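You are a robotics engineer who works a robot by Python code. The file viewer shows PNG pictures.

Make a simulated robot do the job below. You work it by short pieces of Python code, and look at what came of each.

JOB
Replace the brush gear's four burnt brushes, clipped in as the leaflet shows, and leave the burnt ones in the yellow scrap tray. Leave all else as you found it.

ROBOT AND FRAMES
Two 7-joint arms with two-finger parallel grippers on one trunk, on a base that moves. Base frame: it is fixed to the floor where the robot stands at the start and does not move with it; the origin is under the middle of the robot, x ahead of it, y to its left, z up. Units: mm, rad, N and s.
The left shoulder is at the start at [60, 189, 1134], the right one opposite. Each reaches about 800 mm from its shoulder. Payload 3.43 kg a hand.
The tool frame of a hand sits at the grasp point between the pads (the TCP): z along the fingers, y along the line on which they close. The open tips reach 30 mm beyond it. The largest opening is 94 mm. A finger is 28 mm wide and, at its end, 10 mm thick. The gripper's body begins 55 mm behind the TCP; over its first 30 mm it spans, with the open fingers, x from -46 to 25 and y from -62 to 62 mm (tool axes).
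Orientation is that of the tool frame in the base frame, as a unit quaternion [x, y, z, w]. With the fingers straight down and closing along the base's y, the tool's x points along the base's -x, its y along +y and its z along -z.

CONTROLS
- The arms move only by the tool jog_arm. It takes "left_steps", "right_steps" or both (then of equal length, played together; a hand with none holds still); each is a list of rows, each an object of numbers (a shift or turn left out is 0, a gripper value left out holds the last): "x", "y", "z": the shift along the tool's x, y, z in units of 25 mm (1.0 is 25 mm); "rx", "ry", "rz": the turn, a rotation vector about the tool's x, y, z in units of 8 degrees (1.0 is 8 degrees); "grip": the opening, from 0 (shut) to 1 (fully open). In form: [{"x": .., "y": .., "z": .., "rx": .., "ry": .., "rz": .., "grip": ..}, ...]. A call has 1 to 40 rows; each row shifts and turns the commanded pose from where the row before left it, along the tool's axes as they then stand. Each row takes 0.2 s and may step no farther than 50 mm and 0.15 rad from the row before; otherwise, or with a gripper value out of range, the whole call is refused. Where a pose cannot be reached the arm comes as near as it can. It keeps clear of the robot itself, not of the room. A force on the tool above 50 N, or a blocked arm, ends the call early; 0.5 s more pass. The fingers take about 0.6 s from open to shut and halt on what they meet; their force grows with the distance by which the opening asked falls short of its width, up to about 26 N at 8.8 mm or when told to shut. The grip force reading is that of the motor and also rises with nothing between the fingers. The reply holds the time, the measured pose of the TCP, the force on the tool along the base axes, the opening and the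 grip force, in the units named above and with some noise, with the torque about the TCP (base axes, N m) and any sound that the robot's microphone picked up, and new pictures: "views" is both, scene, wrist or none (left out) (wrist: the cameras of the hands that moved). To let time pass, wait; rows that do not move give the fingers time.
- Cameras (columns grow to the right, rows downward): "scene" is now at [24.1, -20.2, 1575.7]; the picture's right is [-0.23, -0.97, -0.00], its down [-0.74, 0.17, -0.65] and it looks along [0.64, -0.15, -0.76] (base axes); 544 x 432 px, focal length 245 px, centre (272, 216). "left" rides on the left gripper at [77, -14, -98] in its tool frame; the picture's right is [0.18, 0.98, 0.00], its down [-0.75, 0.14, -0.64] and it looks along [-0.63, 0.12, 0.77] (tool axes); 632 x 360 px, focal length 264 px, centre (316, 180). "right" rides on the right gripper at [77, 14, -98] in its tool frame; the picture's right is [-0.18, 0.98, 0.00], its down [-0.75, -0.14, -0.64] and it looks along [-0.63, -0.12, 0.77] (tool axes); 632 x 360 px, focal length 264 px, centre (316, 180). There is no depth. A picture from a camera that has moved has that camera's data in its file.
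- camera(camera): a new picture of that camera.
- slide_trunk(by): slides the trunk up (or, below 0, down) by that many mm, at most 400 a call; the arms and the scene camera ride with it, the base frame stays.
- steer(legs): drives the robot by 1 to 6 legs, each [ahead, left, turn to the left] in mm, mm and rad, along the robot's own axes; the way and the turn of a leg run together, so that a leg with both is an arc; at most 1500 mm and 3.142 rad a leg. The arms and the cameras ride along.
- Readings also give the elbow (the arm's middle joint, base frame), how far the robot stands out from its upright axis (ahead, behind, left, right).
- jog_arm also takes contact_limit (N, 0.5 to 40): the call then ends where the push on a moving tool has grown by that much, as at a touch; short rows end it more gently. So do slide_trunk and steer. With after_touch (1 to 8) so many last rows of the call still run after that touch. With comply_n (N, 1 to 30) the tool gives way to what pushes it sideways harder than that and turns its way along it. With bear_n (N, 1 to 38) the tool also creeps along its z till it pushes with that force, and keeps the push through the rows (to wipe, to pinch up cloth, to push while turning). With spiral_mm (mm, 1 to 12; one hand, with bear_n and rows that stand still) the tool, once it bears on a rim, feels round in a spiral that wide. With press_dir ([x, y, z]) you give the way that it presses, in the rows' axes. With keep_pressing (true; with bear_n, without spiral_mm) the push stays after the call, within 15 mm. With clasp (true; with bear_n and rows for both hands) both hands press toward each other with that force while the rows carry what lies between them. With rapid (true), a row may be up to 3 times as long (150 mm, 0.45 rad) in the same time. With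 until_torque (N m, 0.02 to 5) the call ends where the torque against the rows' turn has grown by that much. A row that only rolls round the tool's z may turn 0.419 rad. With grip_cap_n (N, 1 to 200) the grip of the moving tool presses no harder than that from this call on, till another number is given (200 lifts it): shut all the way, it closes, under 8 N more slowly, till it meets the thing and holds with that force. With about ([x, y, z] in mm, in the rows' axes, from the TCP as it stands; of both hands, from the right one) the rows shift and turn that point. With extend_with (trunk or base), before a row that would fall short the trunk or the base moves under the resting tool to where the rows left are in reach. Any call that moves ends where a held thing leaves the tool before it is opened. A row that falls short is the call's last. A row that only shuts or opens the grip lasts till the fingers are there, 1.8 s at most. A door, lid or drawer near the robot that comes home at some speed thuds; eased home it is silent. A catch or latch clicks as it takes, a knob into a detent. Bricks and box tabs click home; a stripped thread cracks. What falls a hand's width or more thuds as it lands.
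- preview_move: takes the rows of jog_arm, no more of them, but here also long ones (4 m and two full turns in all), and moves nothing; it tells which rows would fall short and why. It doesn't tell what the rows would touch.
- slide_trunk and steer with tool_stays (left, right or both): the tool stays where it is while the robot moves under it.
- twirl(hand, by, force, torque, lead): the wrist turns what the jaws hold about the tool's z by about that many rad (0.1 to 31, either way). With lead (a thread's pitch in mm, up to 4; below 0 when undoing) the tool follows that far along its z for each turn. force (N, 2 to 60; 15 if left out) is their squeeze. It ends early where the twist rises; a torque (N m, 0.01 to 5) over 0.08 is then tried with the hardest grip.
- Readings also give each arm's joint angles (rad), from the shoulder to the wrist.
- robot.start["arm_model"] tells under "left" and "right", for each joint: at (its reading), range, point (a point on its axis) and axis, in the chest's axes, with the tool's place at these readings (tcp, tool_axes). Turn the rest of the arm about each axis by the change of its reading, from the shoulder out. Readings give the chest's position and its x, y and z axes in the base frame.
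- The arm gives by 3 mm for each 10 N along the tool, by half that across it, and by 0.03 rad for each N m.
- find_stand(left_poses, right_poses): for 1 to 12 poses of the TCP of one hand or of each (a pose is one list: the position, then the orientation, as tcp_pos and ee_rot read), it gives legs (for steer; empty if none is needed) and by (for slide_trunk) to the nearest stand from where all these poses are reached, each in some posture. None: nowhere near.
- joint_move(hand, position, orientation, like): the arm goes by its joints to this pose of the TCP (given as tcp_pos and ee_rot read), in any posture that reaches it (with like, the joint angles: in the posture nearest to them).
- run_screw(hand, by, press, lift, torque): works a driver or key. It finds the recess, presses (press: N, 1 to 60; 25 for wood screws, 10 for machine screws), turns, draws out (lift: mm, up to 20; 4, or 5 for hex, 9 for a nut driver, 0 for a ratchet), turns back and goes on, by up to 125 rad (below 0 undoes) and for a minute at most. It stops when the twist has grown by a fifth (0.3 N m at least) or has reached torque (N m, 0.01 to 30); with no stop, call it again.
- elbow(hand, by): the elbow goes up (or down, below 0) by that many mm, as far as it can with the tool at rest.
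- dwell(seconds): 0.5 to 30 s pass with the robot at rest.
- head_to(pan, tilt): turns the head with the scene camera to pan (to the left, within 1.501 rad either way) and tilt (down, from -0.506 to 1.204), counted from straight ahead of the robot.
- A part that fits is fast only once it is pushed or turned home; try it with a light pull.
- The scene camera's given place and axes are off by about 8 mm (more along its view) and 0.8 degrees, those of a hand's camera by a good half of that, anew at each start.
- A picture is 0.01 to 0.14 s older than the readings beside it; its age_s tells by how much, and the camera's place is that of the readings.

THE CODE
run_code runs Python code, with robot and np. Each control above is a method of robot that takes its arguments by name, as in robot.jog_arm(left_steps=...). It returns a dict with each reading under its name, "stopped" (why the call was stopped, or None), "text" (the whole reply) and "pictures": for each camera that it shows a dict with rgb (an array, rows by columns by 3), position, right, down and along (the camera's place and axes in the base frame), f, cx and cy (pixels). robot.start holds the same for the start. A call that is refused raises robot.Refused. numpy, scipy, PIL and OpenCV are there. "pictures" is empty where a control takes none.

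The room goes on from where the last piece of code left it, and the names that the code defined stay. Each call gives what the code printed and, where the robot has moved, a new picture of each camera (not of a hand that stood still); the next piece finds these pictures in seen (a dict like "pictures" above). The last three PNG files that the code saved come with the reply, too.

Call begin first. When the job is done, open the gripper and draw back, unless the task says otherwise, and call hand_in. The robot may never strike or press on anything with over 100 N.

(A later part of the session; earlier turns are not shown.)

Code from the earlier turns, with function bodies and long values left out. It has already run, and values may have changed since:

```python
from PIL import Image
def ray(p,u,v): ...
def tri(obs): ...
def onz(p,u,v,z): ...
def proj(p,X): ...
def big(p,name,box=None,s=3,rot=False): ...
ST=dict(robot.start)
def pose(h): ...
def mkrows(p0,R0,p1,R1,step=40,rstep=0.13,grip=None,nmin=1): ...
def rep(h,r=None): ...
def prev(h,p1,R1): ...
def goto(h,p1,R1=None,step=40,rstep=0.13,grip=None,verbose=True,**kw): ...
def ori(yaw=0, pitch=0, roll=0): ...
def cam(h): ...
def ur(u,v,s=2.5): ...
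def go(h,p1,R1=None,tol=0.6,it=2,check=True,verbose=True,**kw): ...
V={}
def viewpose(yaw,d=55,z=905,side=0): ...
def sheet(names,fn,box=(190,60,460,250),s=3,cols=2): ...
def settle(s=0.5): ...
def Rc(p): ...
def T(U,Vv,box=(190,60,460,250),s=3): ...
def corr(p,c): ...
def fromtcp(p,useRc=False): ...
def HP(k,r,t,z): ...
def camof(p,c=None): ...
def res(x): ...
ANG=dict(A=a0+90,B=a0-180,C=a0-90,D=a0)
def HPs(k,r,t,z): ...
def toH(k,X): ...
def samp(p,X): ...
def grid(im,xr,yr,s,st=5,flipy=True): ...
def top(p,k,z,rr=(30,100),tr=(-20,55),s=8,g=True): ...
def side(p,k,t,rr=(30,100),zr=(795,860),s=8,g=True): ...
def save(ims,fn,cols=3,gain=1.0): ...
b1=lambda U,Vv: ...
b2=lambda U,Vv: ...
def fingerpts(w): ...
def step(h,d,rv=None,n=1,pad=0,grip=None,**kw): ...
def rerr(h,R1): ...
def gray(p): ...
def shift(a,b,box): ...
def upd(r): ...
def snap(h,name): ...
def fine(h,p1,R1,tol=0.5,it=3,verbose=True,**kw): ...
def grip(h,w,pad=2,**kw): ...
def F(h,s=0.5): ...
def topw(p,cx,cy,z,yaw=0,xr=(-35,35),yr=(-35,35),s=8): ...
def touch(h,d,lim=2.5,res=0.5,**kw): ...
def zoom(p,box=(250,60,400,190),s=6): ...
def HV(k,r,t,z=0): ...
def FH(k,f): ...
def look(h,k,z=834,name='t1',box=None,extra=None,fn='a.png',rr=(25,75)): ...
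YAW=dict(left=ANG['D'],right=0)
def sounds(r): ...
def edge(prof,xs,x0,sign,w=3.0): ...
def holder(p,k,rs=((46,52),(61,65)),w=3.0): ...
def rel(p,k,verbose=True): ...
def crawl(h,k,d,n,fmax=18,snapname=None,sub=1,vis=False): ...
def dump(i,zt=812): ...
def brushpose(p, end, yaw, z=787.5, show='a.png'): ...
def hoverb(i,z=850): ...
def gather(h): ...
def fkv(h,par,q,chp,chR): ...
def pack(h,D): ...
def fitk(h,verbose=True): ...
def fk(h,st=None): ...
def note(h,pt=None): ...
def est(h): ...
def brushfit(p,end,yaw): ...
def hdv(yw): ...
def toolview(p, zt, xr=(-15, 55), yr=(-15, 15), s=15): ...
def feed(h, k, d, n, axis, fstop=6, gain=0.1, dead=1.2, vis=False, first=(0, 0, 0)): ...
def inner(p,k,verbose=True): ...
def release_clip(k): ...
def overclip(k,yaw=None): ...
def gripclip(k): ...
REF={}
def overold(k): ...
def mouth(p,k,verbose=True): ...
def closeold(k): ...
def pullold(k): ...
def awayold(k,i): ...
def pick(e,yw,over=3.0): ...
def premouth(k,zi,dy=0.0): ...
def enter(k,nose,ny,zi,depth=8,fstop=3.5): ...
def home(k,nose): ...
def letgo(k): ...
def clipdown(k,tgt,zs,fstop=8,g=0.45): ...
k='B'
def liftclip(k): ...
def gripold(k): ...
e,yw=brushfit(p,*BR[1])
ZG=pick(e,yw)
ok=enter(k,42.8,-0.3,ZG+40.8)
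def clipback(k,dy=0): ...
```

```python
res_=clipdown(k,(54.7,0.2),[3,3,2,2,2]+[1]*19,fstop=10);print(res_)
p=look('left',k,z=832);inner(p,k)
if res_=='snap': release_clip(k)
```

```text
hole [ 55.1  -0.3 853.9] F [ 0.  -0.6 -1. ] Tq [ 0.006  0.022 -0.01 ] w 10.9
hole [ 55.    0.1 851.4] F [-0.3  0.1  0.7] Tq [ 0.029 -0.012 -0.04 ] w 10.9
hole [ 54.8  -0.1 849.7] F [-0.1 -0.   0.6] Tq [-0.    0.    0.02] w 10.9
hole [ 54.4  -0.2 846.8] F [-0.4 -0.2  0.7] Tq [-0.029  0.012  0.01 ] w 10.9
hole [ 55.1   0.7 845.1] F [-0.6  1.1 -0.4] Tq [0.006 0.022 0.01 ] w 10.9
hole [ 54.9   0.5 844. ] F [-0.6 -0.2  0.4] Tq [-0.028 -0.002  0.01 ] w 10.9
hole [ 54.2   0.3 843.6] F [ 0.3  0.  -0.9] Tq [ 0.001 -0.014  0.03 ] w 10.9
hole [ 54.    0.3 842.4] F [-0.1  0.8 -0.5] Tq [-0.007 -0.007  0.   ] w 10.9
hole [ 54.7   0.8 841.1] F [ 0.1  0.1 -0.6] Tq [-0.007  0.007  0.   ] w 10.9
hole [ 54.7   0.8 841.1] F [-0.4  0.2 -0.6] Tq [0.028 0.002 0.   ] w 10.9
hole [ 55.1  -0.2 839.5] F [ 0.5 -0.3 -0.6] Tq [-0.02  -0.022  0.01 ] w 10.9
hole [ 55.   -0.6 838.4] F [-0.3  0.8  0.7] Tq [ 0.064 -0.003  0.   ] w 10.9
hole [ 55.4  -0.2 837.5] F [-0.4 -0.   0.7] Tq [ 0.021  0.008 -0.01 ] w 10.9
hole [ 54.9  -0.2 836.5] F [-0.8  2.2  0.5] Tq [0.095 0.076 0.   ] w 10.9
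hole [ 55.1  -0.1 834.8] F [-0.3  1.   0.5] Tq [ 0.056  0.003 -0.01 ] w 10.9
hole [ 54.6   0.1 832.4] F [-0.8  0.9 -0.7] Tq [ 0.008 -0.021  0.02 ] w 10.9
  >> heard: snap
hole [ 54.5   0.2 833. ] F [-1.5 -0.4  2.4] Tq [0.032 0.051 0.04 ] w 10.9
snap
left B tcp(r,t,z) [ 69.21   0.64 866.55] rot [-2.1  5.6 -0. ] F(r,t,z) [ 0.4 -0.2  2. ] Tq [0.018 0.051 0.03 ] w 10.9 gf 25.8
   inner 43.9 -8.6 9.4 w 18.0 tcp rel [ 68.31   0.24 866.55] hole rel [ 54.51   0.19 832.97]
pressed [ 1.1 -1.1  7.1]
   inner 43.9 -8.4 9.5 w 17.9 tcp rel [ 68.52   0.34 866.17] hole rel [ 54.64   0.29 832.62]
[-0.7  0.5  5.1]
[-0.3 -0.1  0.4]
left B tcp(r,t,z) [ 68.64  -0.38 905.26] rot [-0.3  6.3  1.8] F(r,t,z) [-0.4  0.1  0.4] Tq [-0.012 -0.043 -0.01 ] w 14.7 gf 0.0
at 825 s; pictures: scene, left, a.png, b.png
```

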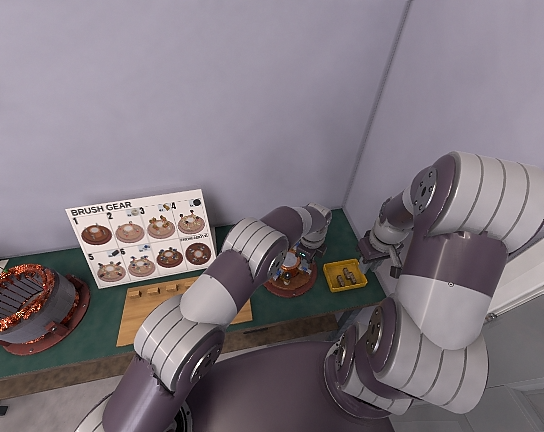

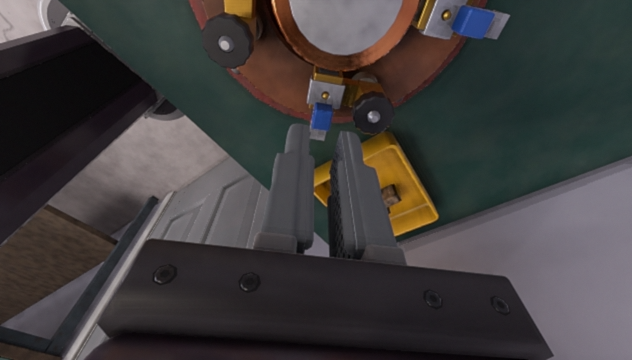

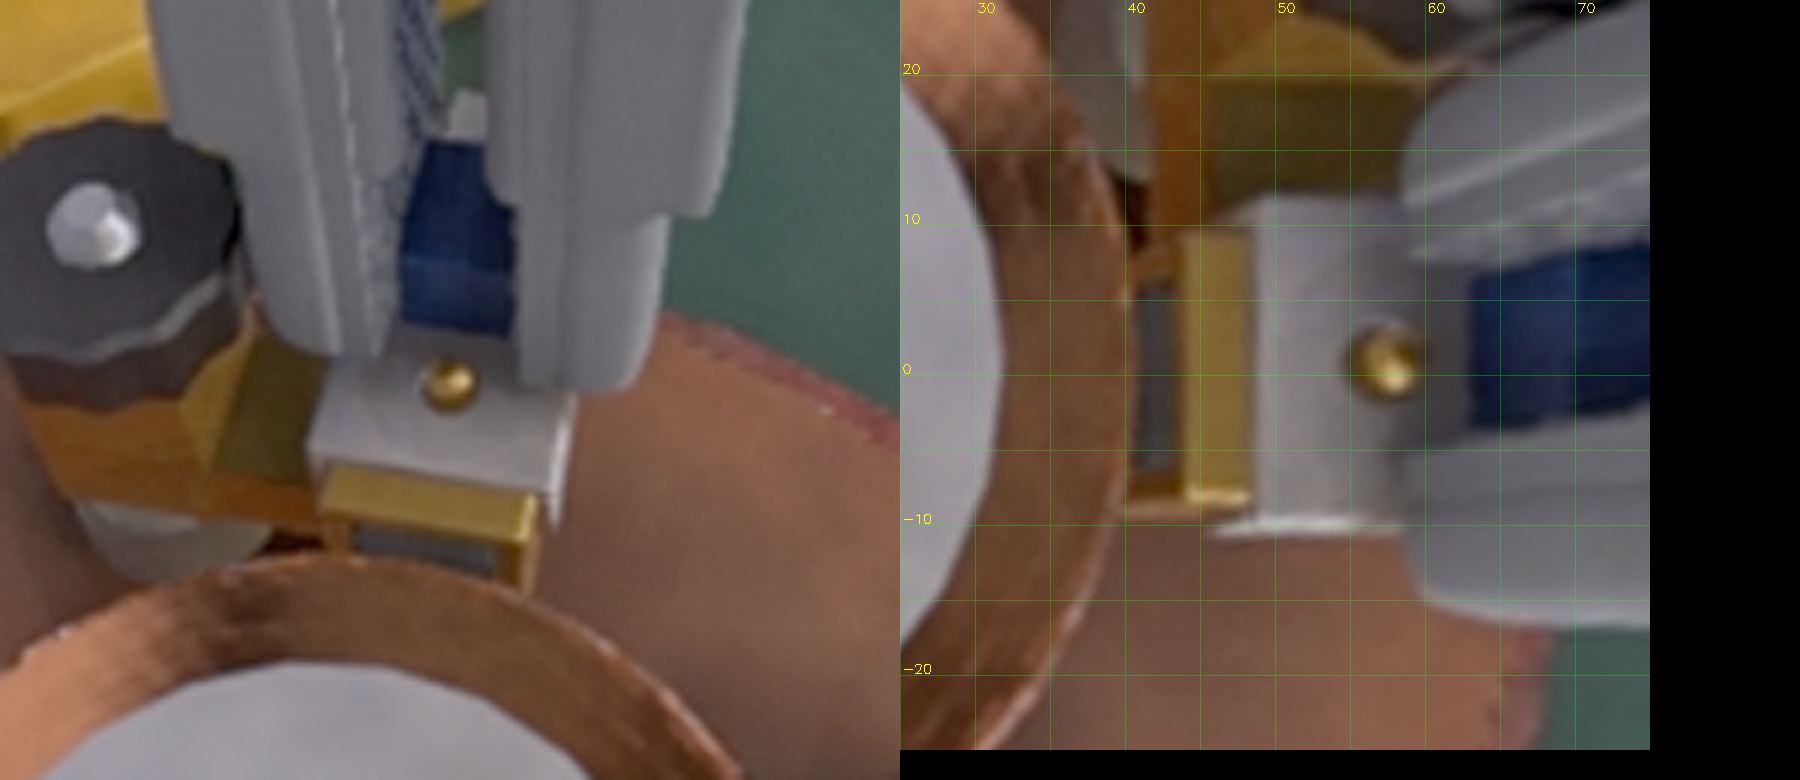

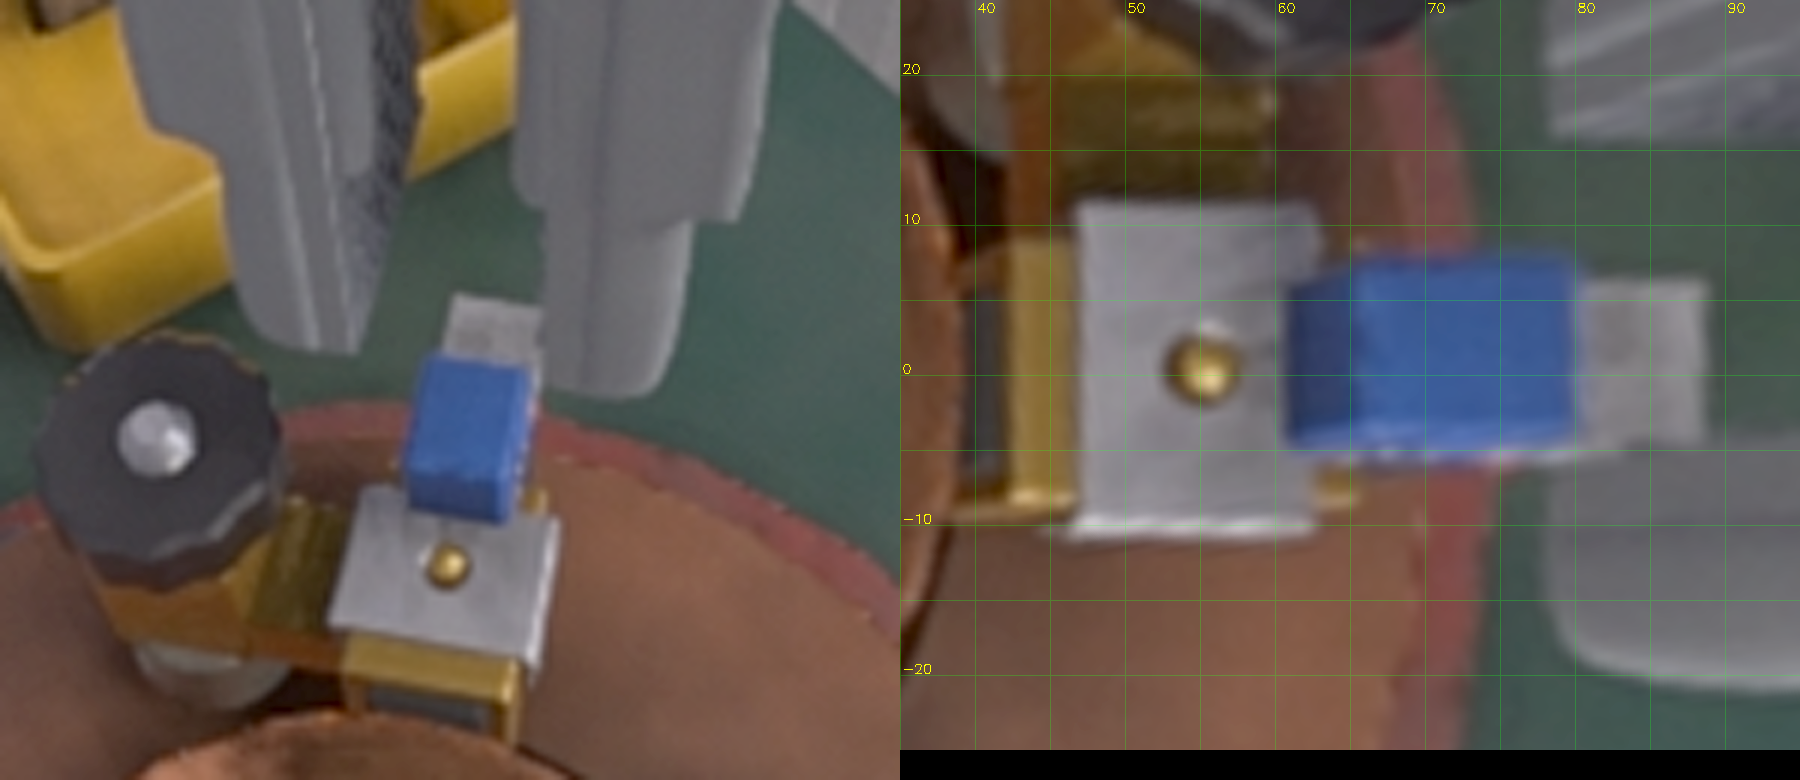

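```python
step('left',(0,0,12))
go('left',[640,-230,960],ori(-80),it=0)
go('left',[610,-30,990],ori(-40),it=0)
go('right',[560,-345,1000],ori(0),it=0)
print(ST['stands out'],ST['robot x, y, heading'])
r=upd(robot.steer(legs=[[0,-94,0],[0,0,-0.07]]));sounds(r);print(ST['robot x, y, heading'],ST['stands out'],ST['right_tcp_pos'],ST['left_tcp_pos'])
k='C'
print(prev('left',HP(k,68,0,912),ori(ANG[k])));print(prev('left',HP(k,68,0,866),ori(ANG[k])))
```

```text
left t 827.4 p [ 640.  -231.1  959.1] z [-0.     0.003 -1.   ] x [-0.18   0.984  0.003] F [0.2, 0.6, 0.4] w 14.7 gf 0.0 stop None
left t 829.1 p [612.  -30.3 990.4] z [-0.003 -0.001 -1.   ] x [-0.762  0.647  0.001] F [0.6, 0.2, -0.3] w 14.7 gf 0.0 stop None
right t 830.6 p [ 555.9 -345.5 1000.6] z [-0.    -0.002 -1.   ] x [-1.     0.004 -0.   ] F [0.0, -0.4, -0.2] w 19.5 gf 0.1 stop None
[407.0, 253.0, 273.0, 283.0] [256.2, -110.9, -0.006]
[255.3, -201.3, -0.074] [407.0, 253.0, 273.0, 282.0] [538.9, -454.8, 1000.6] [614.4, -144.9, 990.4]
every row is in reach
every row is in reach
at 832 s; pictures: scene, right, left
```

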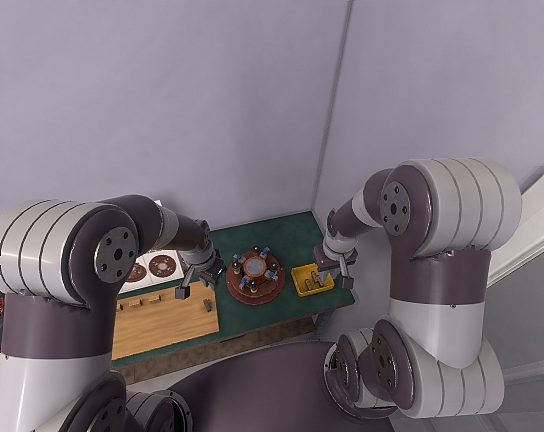

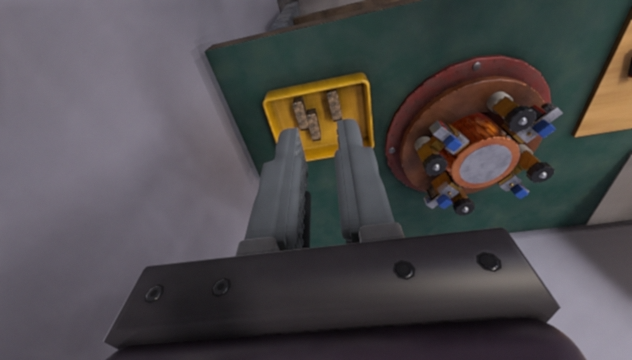

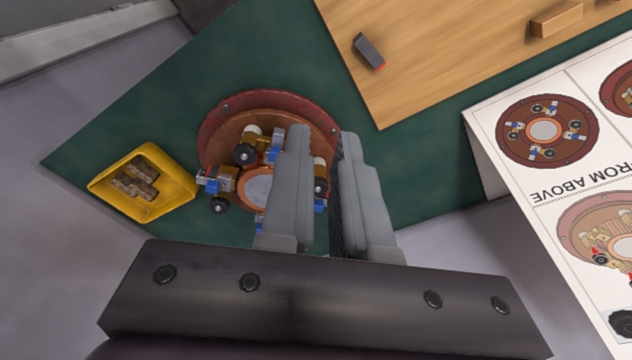

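```python
LPARK=[520,180,1030];RPARK=[540,-460,1000]
overclip(k);grip('left',16.0);
```

```text
left t 834.3 p [ 747.  -336.   908.3] z [-0.006  0.007 -1.   ] x [-0.665  0.747  0.009] F [0.0, 0.3, 0.1] w 14.7 gf 0.0 stop None
[-0.581, 0.946, 0.284, 0.993, -0.003, 0.925, -0.185]
left t 835.1 p [ 751.6 -334.9  893.5] z [ 0.007 -0.003 -1.   ] x [-0.666  0.746 -0.007] F [-0.2, -0.3, -0.2] w 14.7 gf 0.1 stop None
left fine err [-0.367 -0.097  0.305] [-3.273 -7.296  1.075] F [0.0, 0.7, 0.7] w 14.7
left C tcp(r,t,z) [ 67.26  -0.69 882.33] rot [-3.3 -7.3  1.1] F(r,t,z) [-0.   0.1  0.7] Tq [-0.004 -0.05  -0.03 ] w 14.7 gf 0.0
   inner 43.1 -8.8 8.5 w 17.3 tcp rel [ 67.16  -0.24 882.33] hole rel [ 53.41  -0.14 848.72]
at 838 s; pictures: scene, left, a.png
```

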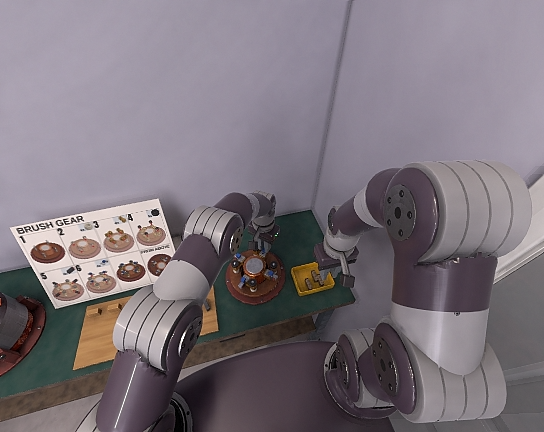

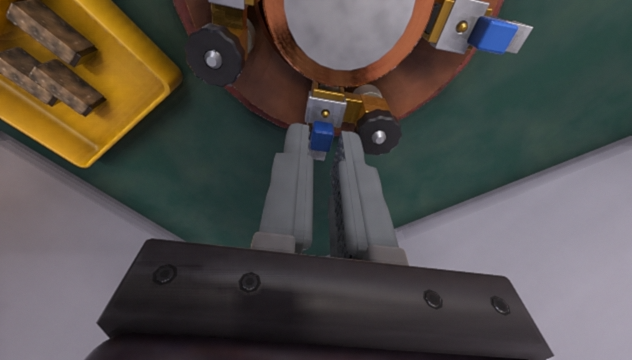

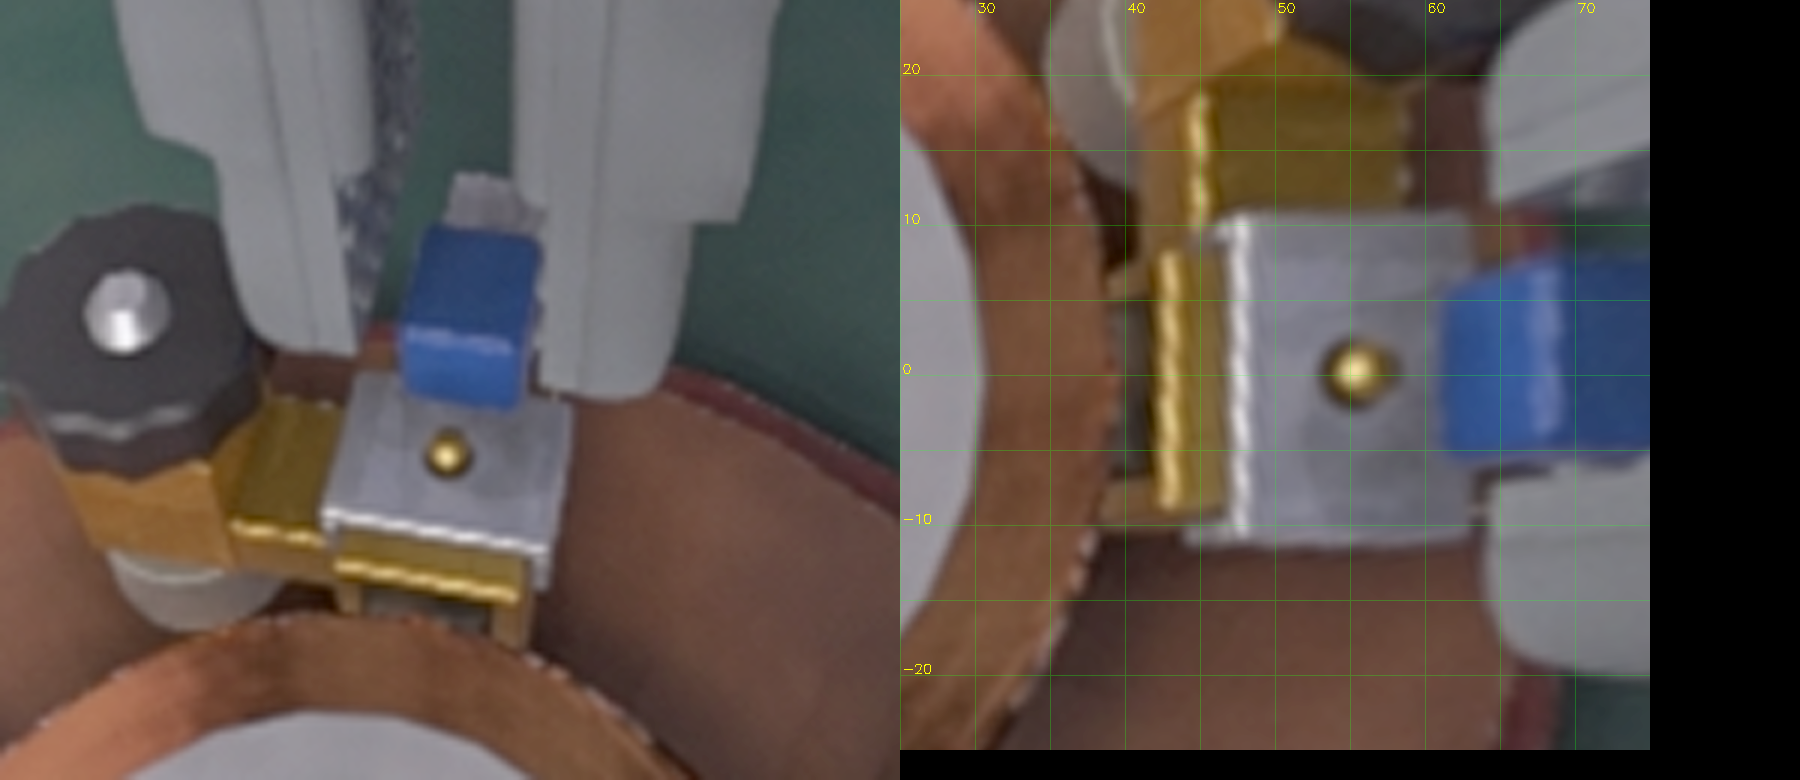

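```python
if gripclip(k) and 10<ST['left_grip_width']<12.5:
    Image.open('a.png').save('b.png')
    if liftclip(k): overold(k)
```

```text
hole [ 54.5  -1.5 844.9] [-0.7 -0.5 -0.8]
hole [ 54.1  -0.4 840.6] [0.8 0.4 0.7]
hole [ 55.4  -0.3 833.5] [ 0.4 -0.2  0. ]
left C tcp(r,t,z) [ 69.03   0.19 866.69] rot [ 0.2 -4.5 -1.6] F(r,t,z) [1.  3.  0.4] Tq [-0.029  0.012 -0.03 ] w 10.9 gf 25.7
   inner 42.4 -8.6 8.6 w 17.2 tcp rel [ 69.63   0.54 866.69] hole rel [ 55.76   0.66 833.14]
hole [ 55.6   0.6 833.4] F [ 0.1 -1.2 -2.5] w 10.9
hole [ 55.7   0.6 833.2] F [ 3.1  0.  -5.7] w 10.9
  >> heard: pop
hole [ 55.4   0.6 838.2] F [-0.2 -0.4 -0.6] w 10.9
hole [ 55.1   0.9 838.9] F [-0.9 -0.5  0.1] w 10.9
hole [ 54.9   1.3 839.3] F [-0.2 -0.6  0.6] w 10.9
hole [ 55.4  -0.5 839.9] F [-0.1 -0.4  0.4] w 10.9
hole [ 54.7  -1.9 840.7] F [ 0.2 -0.6  0.5] w 10.9
hole [ 54.4  -1.7 845.3] F [-0.3 -0.3  0.2] w 10.9
hole [ 54.8  -4.1 847.2] F [ 0.2 -0.2 -0.8] w 10.9
hole [ 53.9  -0.8 851.9] F [-0.8 -0.1 -0.5] w 10.9
hole [ 54.3   0.3 856.5] F [ 0.9 -0.4 -0.9] w 10.9
left C tcp(r,t,z) [ 69.07   0.36 890.05] rot [-0.6 -6.3  0.3] F(r,t,z) [0.2 0.2 0.8] Tq [ 0.008 -0.021  0.03 ] w 10.9 gf 25.6
left t 859.9 p [ 638.5 -229.   960.3] z [-0.004  0.001 -1.   ] x [-0.876  0.483  0.004] F [0.3, -0.3, -0.9] w 10.9 gf 26.5 stop None
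left t 861.8 p [622.1 -19.7 999.1] z [-0.002 -0.006 -1.   ] x [-1.     0.004  0.002] F [0.5, -0.2, -0.3] w 10.9 gf 25.5 stop None
left t 864.1 p [ 517.9  179.9 1030.2] z [ 0.004  0.002 -1.   ] x [-1.     0.002 -0.004] F [0.3, -0.4, -0.8] w 10.9 gf 26.4 stop None
right t 865.7 p [ 658.6 -335.7  958.8] z [-0.003 -0.005 -1.   ] x [-0.914  0.405  0.001] F [-0.5, -0.2, 0.6] w 17.4 gf 0.1 stop None
right t 867.0 p [ 761.4 -349.2  899.6] z [-0.005  0.002 -1.   ] x [-0.662  0.749  0.005] F [-0.3, 0.0, 0.0] w 17.4 gf 0.0 stop None
[-0.168, 0.703, 0.438, 1.306, 0.005, 0.696, 0.934]
right t 868.0 p [ 759.1 -347.5  882.2] z [ 0.006 -0.001 -1.   ] x [-0.662  0.749 -0.005] F [-0.1, -0.6, 0.5] w 17.4 gf 0.0 stop None
right fine err [0.373 0.404 0.153] [-0.631 -6.291 -3.392] F [-0.2, 0.8, -0.2] w 17.4
right C tcp(r,t,z) [ 83.38  -0.38 871.68] rot [-0.6 -6.3 -3.4] F(r,t,z) [ 0.1  0.7 -0.6] Tq [-0.001  0.014  0.   ] w 17.4 gf 0.0
   mouth r,t 68.2 0.06 holder yaw -0.2 | in tool x,y [15.31  0.22] rel yaw -0.1
at 870 s; pictures: scene, right, left, b.png, c.png, a.png
```

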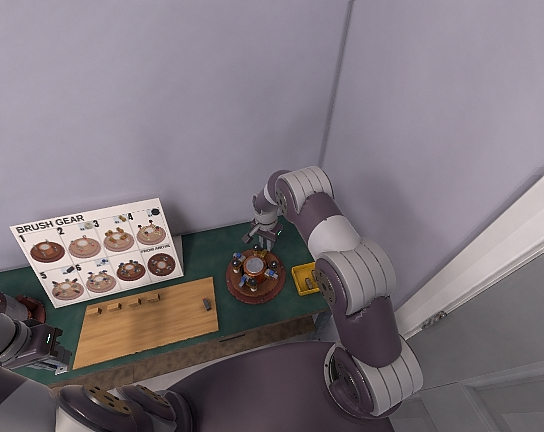

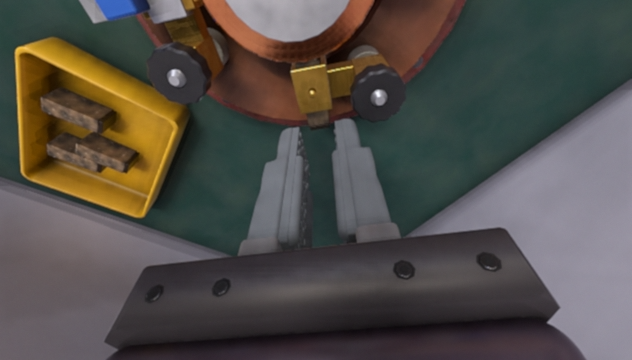

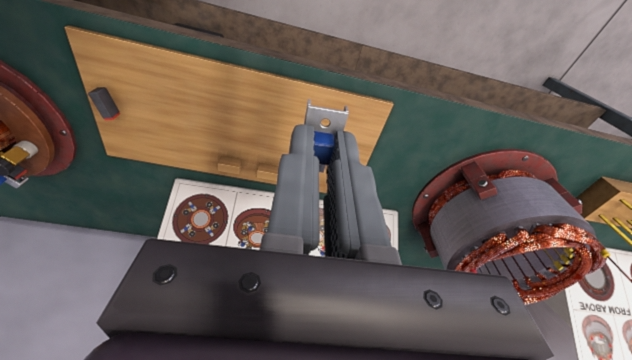

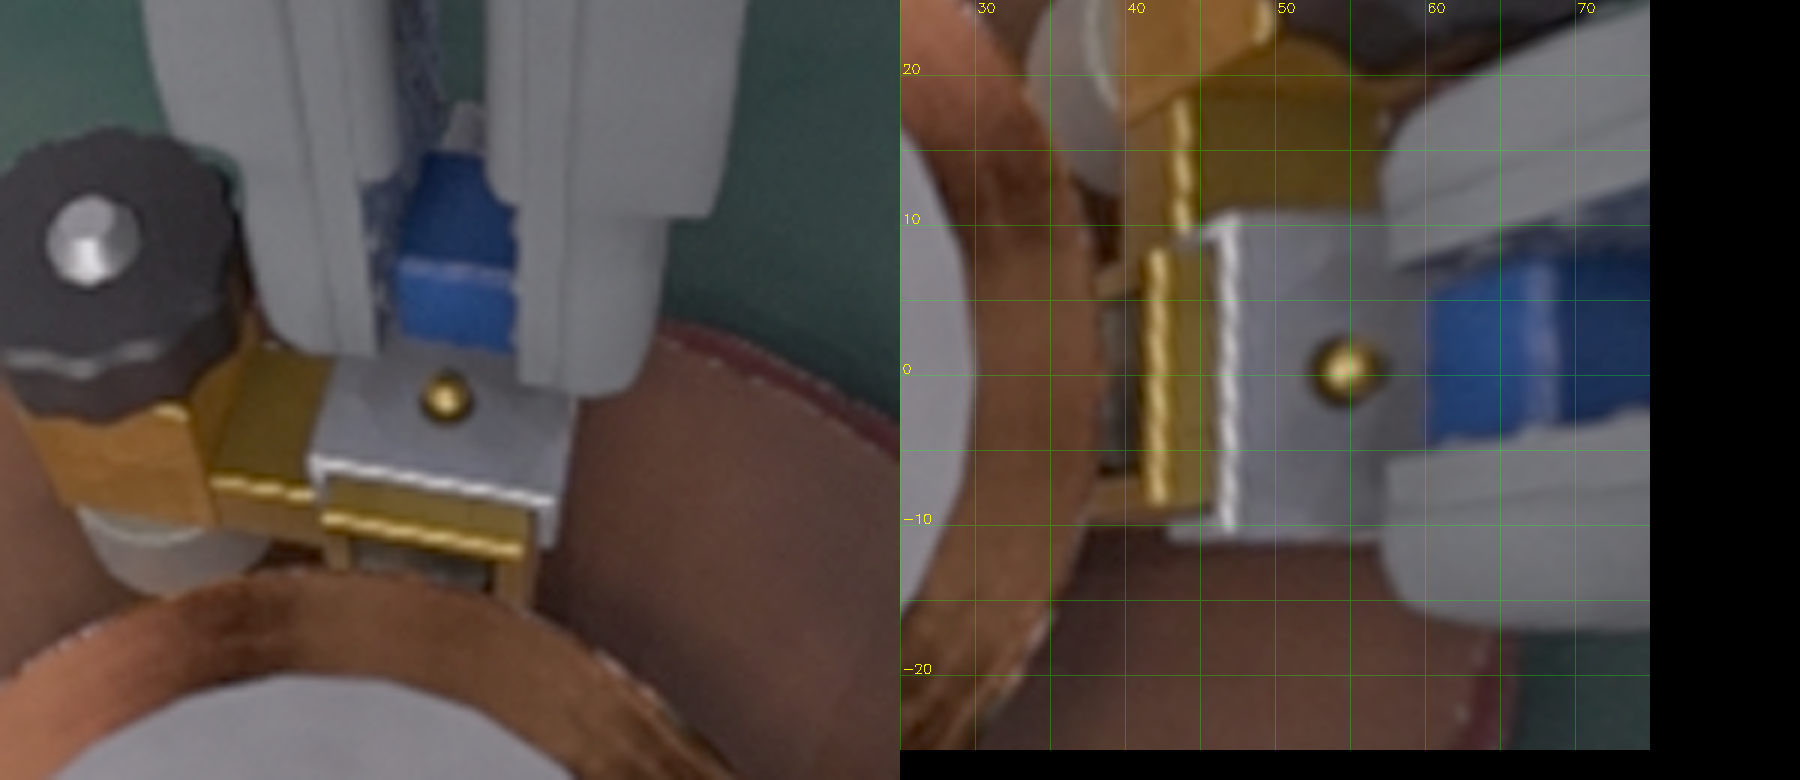

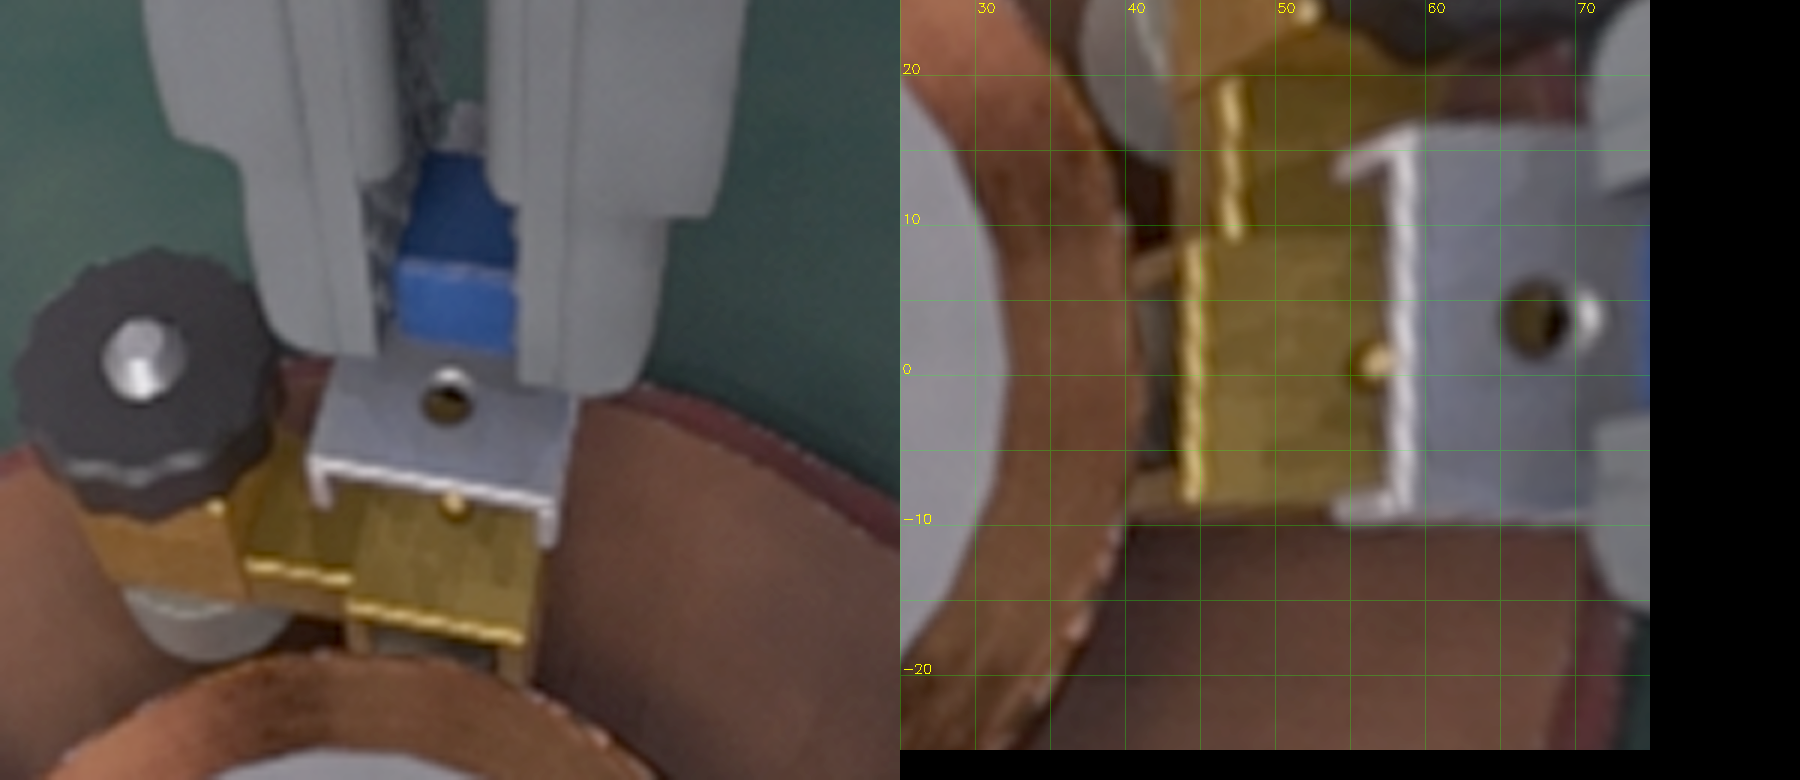

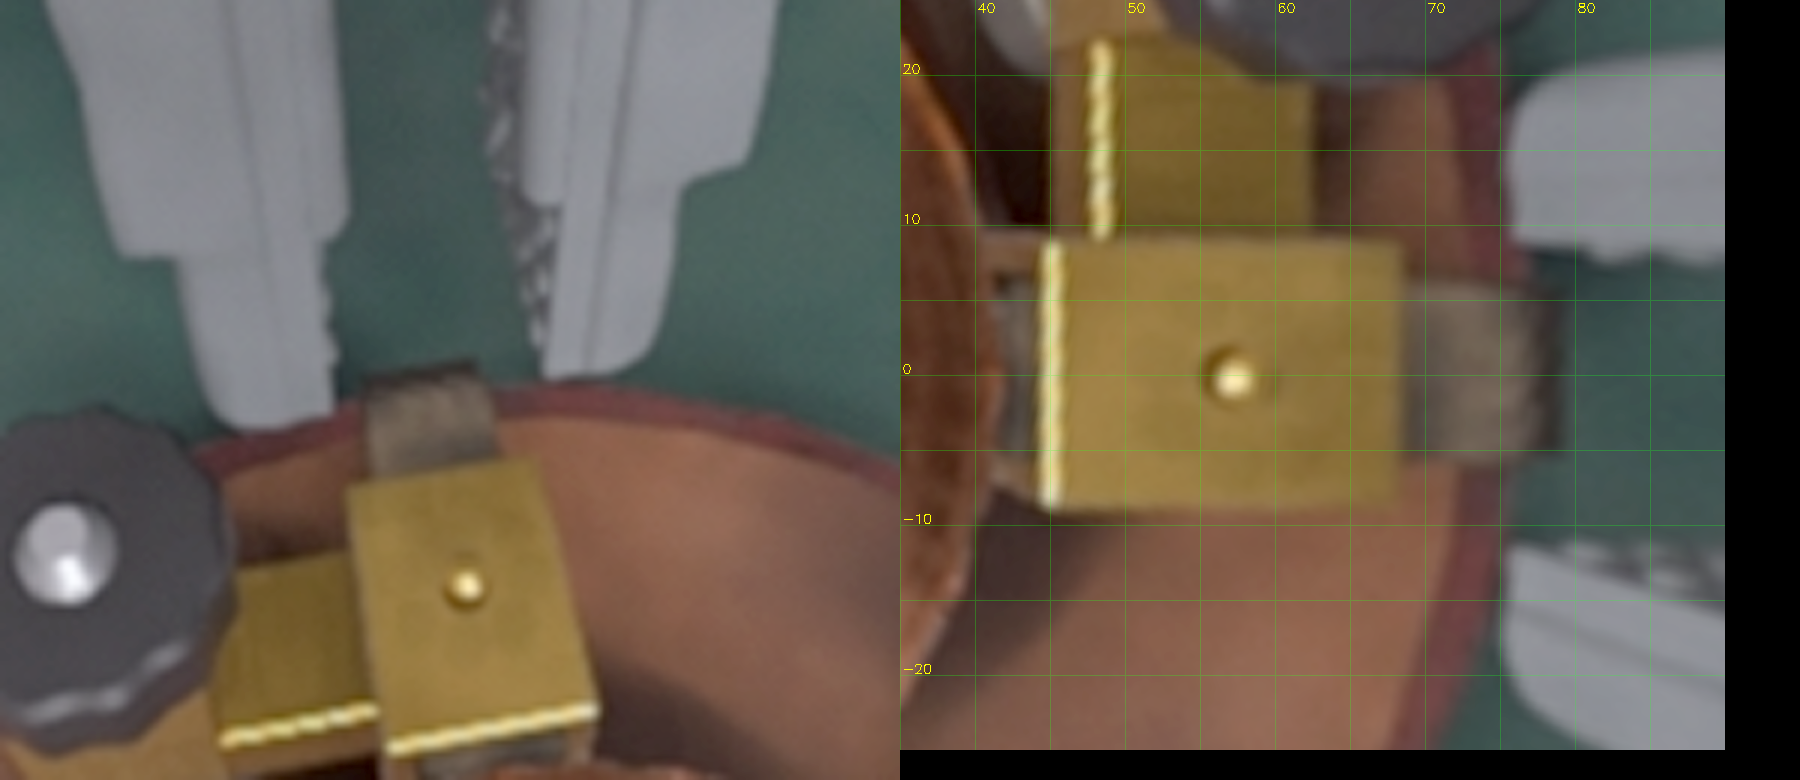

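```python
p=look('right','C',z=829,rr=(30,90));print(mouth(p,'C'))
```

```text
right C tcp(r,t,z) [ 83.38  -0.38 871.68] rot [-0.6 -6.3 -3.4] F(r,t,z) [ 0.1 -0.1  0. ] Tq [-0.002  0.028  0.02 ] w 17.4 gf 0.1
   mouth r,t 68.2 0.1 holder yaw 0.0 | in tool x,y [15.36  0.27] rel yaw 0.1
(array([15.356,  0.265, 39.62 ]), np.float64(0.14354475164399497))
at 871 s; pictures: scene, a.png
```

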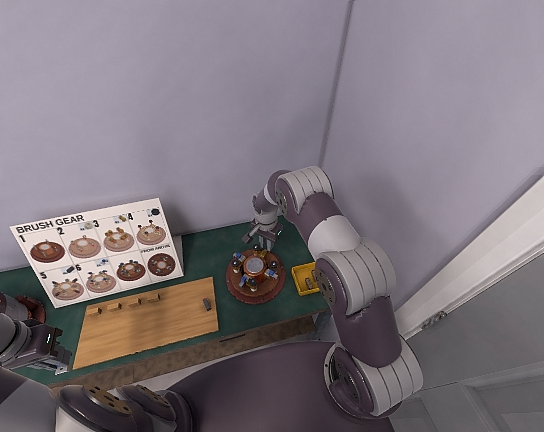

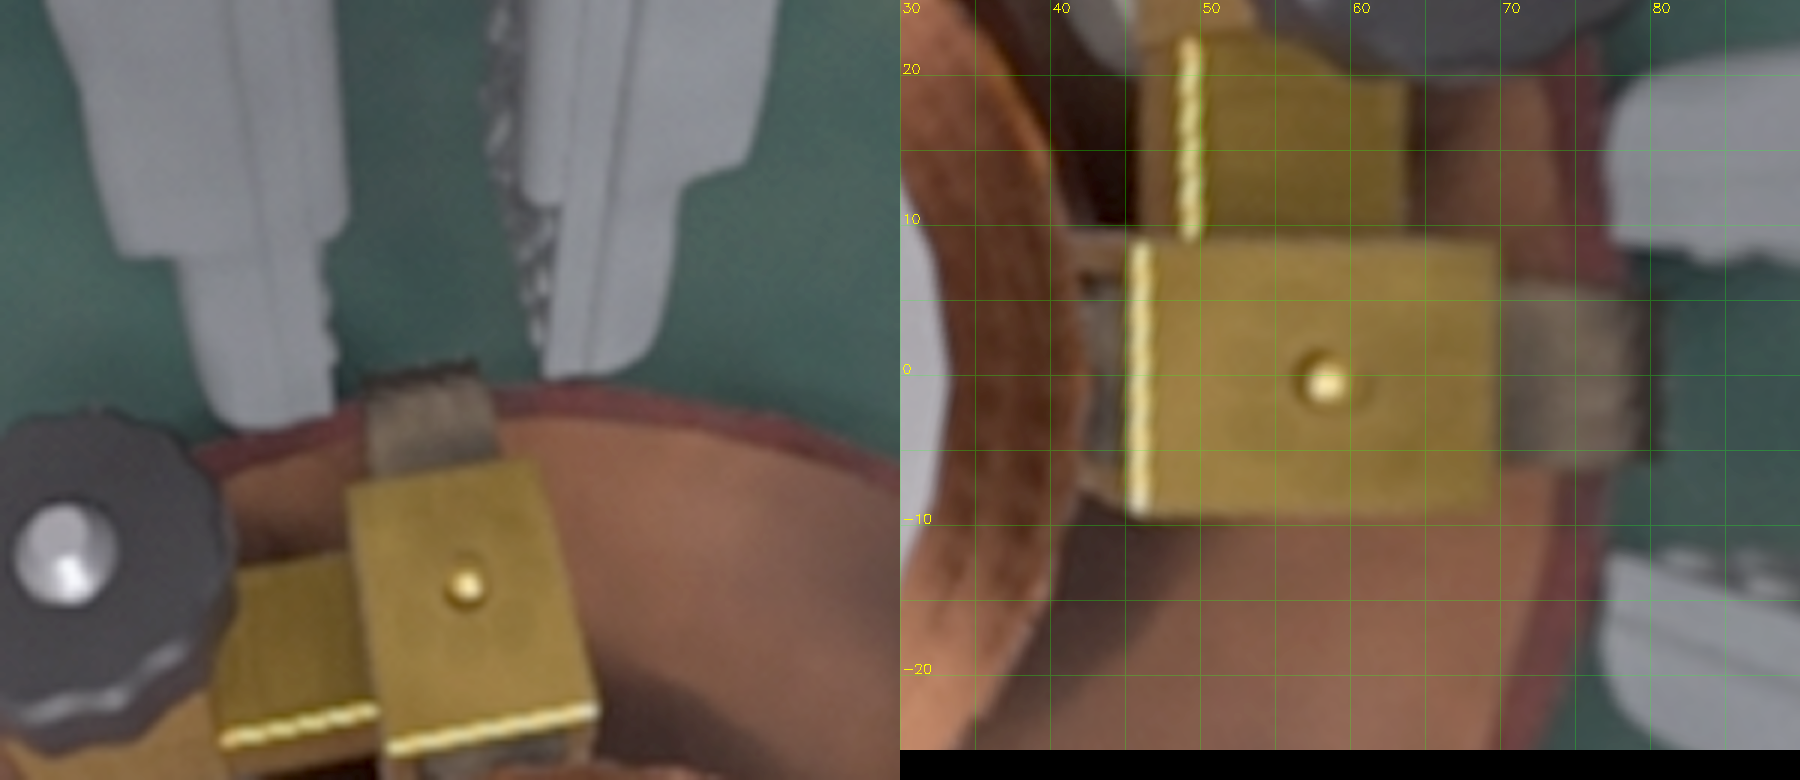

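```python
k='C'
okg=gripold(k);print(okg)
```

```text
mouth [16.9  0.2 30.2] -0.4 862.3 [-0.2 -0.1 -0.1]
mouth [17.  -0.8 21.9] -0.7 854.0 [ 0.  -0.7 -0.5]
mouth [16.2 -0.4 19.2] -0.3 851.3 [ 0.6 -0.   0.7]
  >> stopped in row 4 (right hand): the force on the tool changed by as much as was asked; the commanded pose now lies on the row's line, as far along as the tool got
right C tcp(r,t,z) [ 83.52  -0.09 845.64] rot [ 3.8 -6.1 -1.6] F(r,t,z) [ 0.6  0.  -0.3] Tq [-0.012 -0.029  0.01 ] w 11.5 gf 25.5
   mouth r,t 67.3 0.18 holder yaw -0.6 | in tool x,y [16.18  0.16] rel yaw -0.5
True
at 881 s; pictures: scene, right, a.png
```

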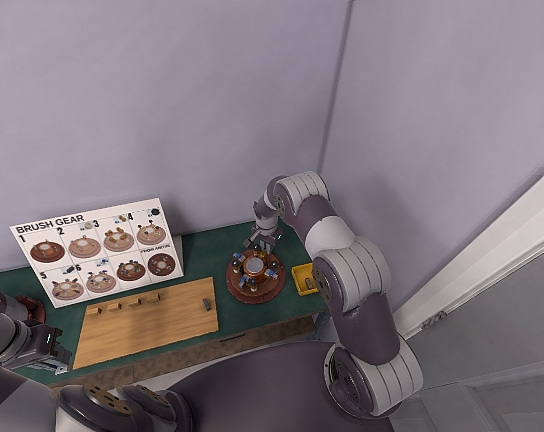

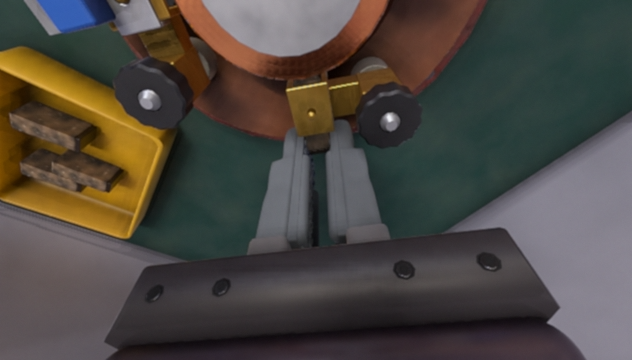

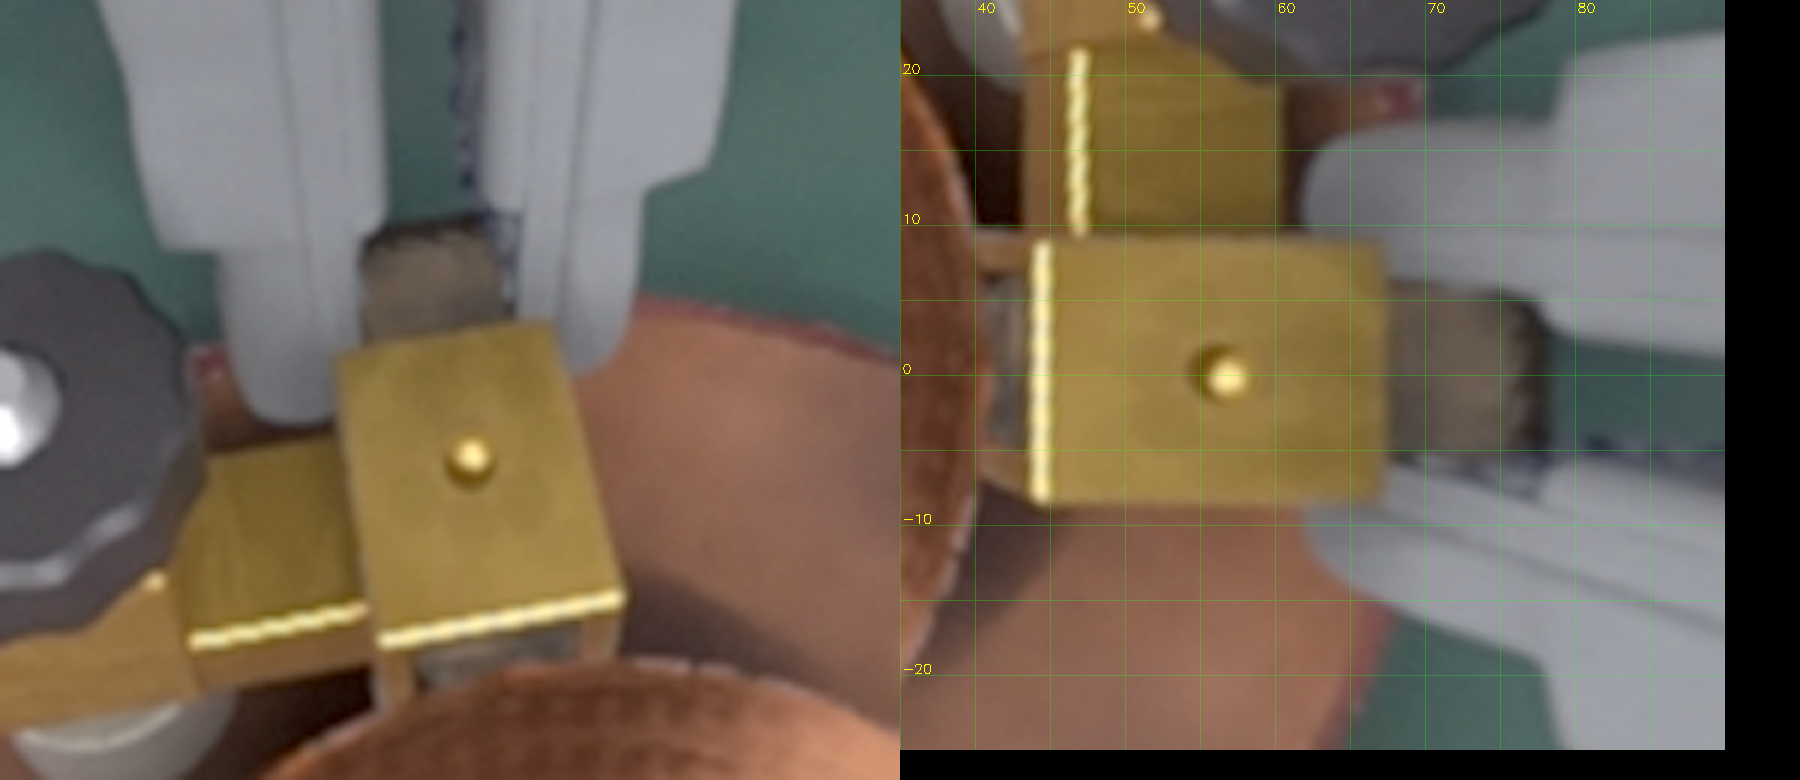

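```python
okp=pullold(k);print(okp)
```

```text
0 [ 84.    0.5 845.9] (array([16.8,  0. ]), np.float64(-0.7)) F [-0.2  0.2 -0.6] Tq [-0.03   0.027  0.01 ] w 11.5
1 [ 86.1   0.3 846.8] (array([17.7, -0. ]), np.float64(-0.3)) F [ 0.7 -0.3  0.4] Tq [-0.021 -0.008  0.02 ] w 11.5
2 [ 86.8   0.6 846.6] (array([19.3,  0. ]), np.float64(-0.5)) F [ 0.8 -0.4  0.5] Tq [-0.007 -0.007  0.   ] w 11.5
3 [ 89.2   0.7 846.7] (array([20.7, -0. ]), np.float64(-0.3)) F [-0.2 -0.1 -1. ] Tq [-0.007 -0.007  0.   ] w 11.5
4 [ 90.   -0.1 846. ] (array([22.6,  0. ]), np.float64(-0.3)) F [-1.2 -1.8 -0.1] Tq [-0.07  -0.018  0.08 ] w 11.5
5 [ 90.8   0.5 846.4] (array([23.6, -0. ]), np.float64(-0.3)) F [-0.2 -1.1 -0.2] Tq [-0.048 -0.024  0.02 ] w 11.5
0 [ 93.9  -0.2 846.4] (array([26.3,  0.5]), np.float64(-0.1)) F [0.1 0.1 0.7] Tq [ 0.022 -0.006 -0.02 ] w 11.5
1 [ 95.4  -0.  846.1] (array([27.7,  0.1]), np.float64(-0.4)) F [-0.7  0.9  0.8] Tq [ 0.007 -0.007 -0.02 ] w 11.5
2 [ 98.   -0.7 845.8] (array([30.6,  0.7]), np.float64(-0.2)) F [ 0.1  1.  -1.2] Tq [ 0.037 -0.033  0.02 ] w 11.5
3 [102.2  -0.2 846.6] (array([34.3,  0.5]), np.float64(-0.2)) F [ 0.2 -0.2  0.3] Tq [ 0.052 -0.047 -0.01 ] w 11.5
4 [104.1   0.  846.8] (array([35.8,  0.3]), np.float64(-0.1)) F [-0.1  0.1  0.3] Tq [-0.035 -0.009 -0.02 ] w 11.5
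5 [106.4  -0.2 846.3] (array([38.6,  0.1]), np.float64(-0.3)) F [-0.1 -0.7 -0.6] Tq [-0.029  0.012  0.09 ] w 11.5
6 [110.1  -0.7 847. ] (array([41.3,  0.6]), np.float64(-0.5)) F [-0.3 -0.1  0.3] Tq [0.042 0.017 0.01 ] w 11.5
7 [111.4   0.  845.8] (array([43.4,  0. ]), np.float64(-0.2)) F [-0.2  0.2 -0.9] Tq [ 0.036 -0.005 -0.05 ] w 11.5
8 [114.1   0.3 846.5] (array([45.6, -0.4]), np.float64(0.0)) F [-0.3 -0.2 -0.2] Tq [-0.02  -0.022  0.   ] w 11.5
right C tcp(r,t,z) [113.84   0.04 846.32] rot [ 3.8 -6.1  0.3] F(r,t,z) [-0.5  0.6  0.6] Tq [-0.034 -0.023 -0.03 ] w 11.5 gf 26.6
   mouth r,t 68.2 -0.29 holder yaw -0.2 | in tool x,y [45.65 -0.43] rel yaw -0.2
True
at 900 s; pictures: scene, right, a.png
```

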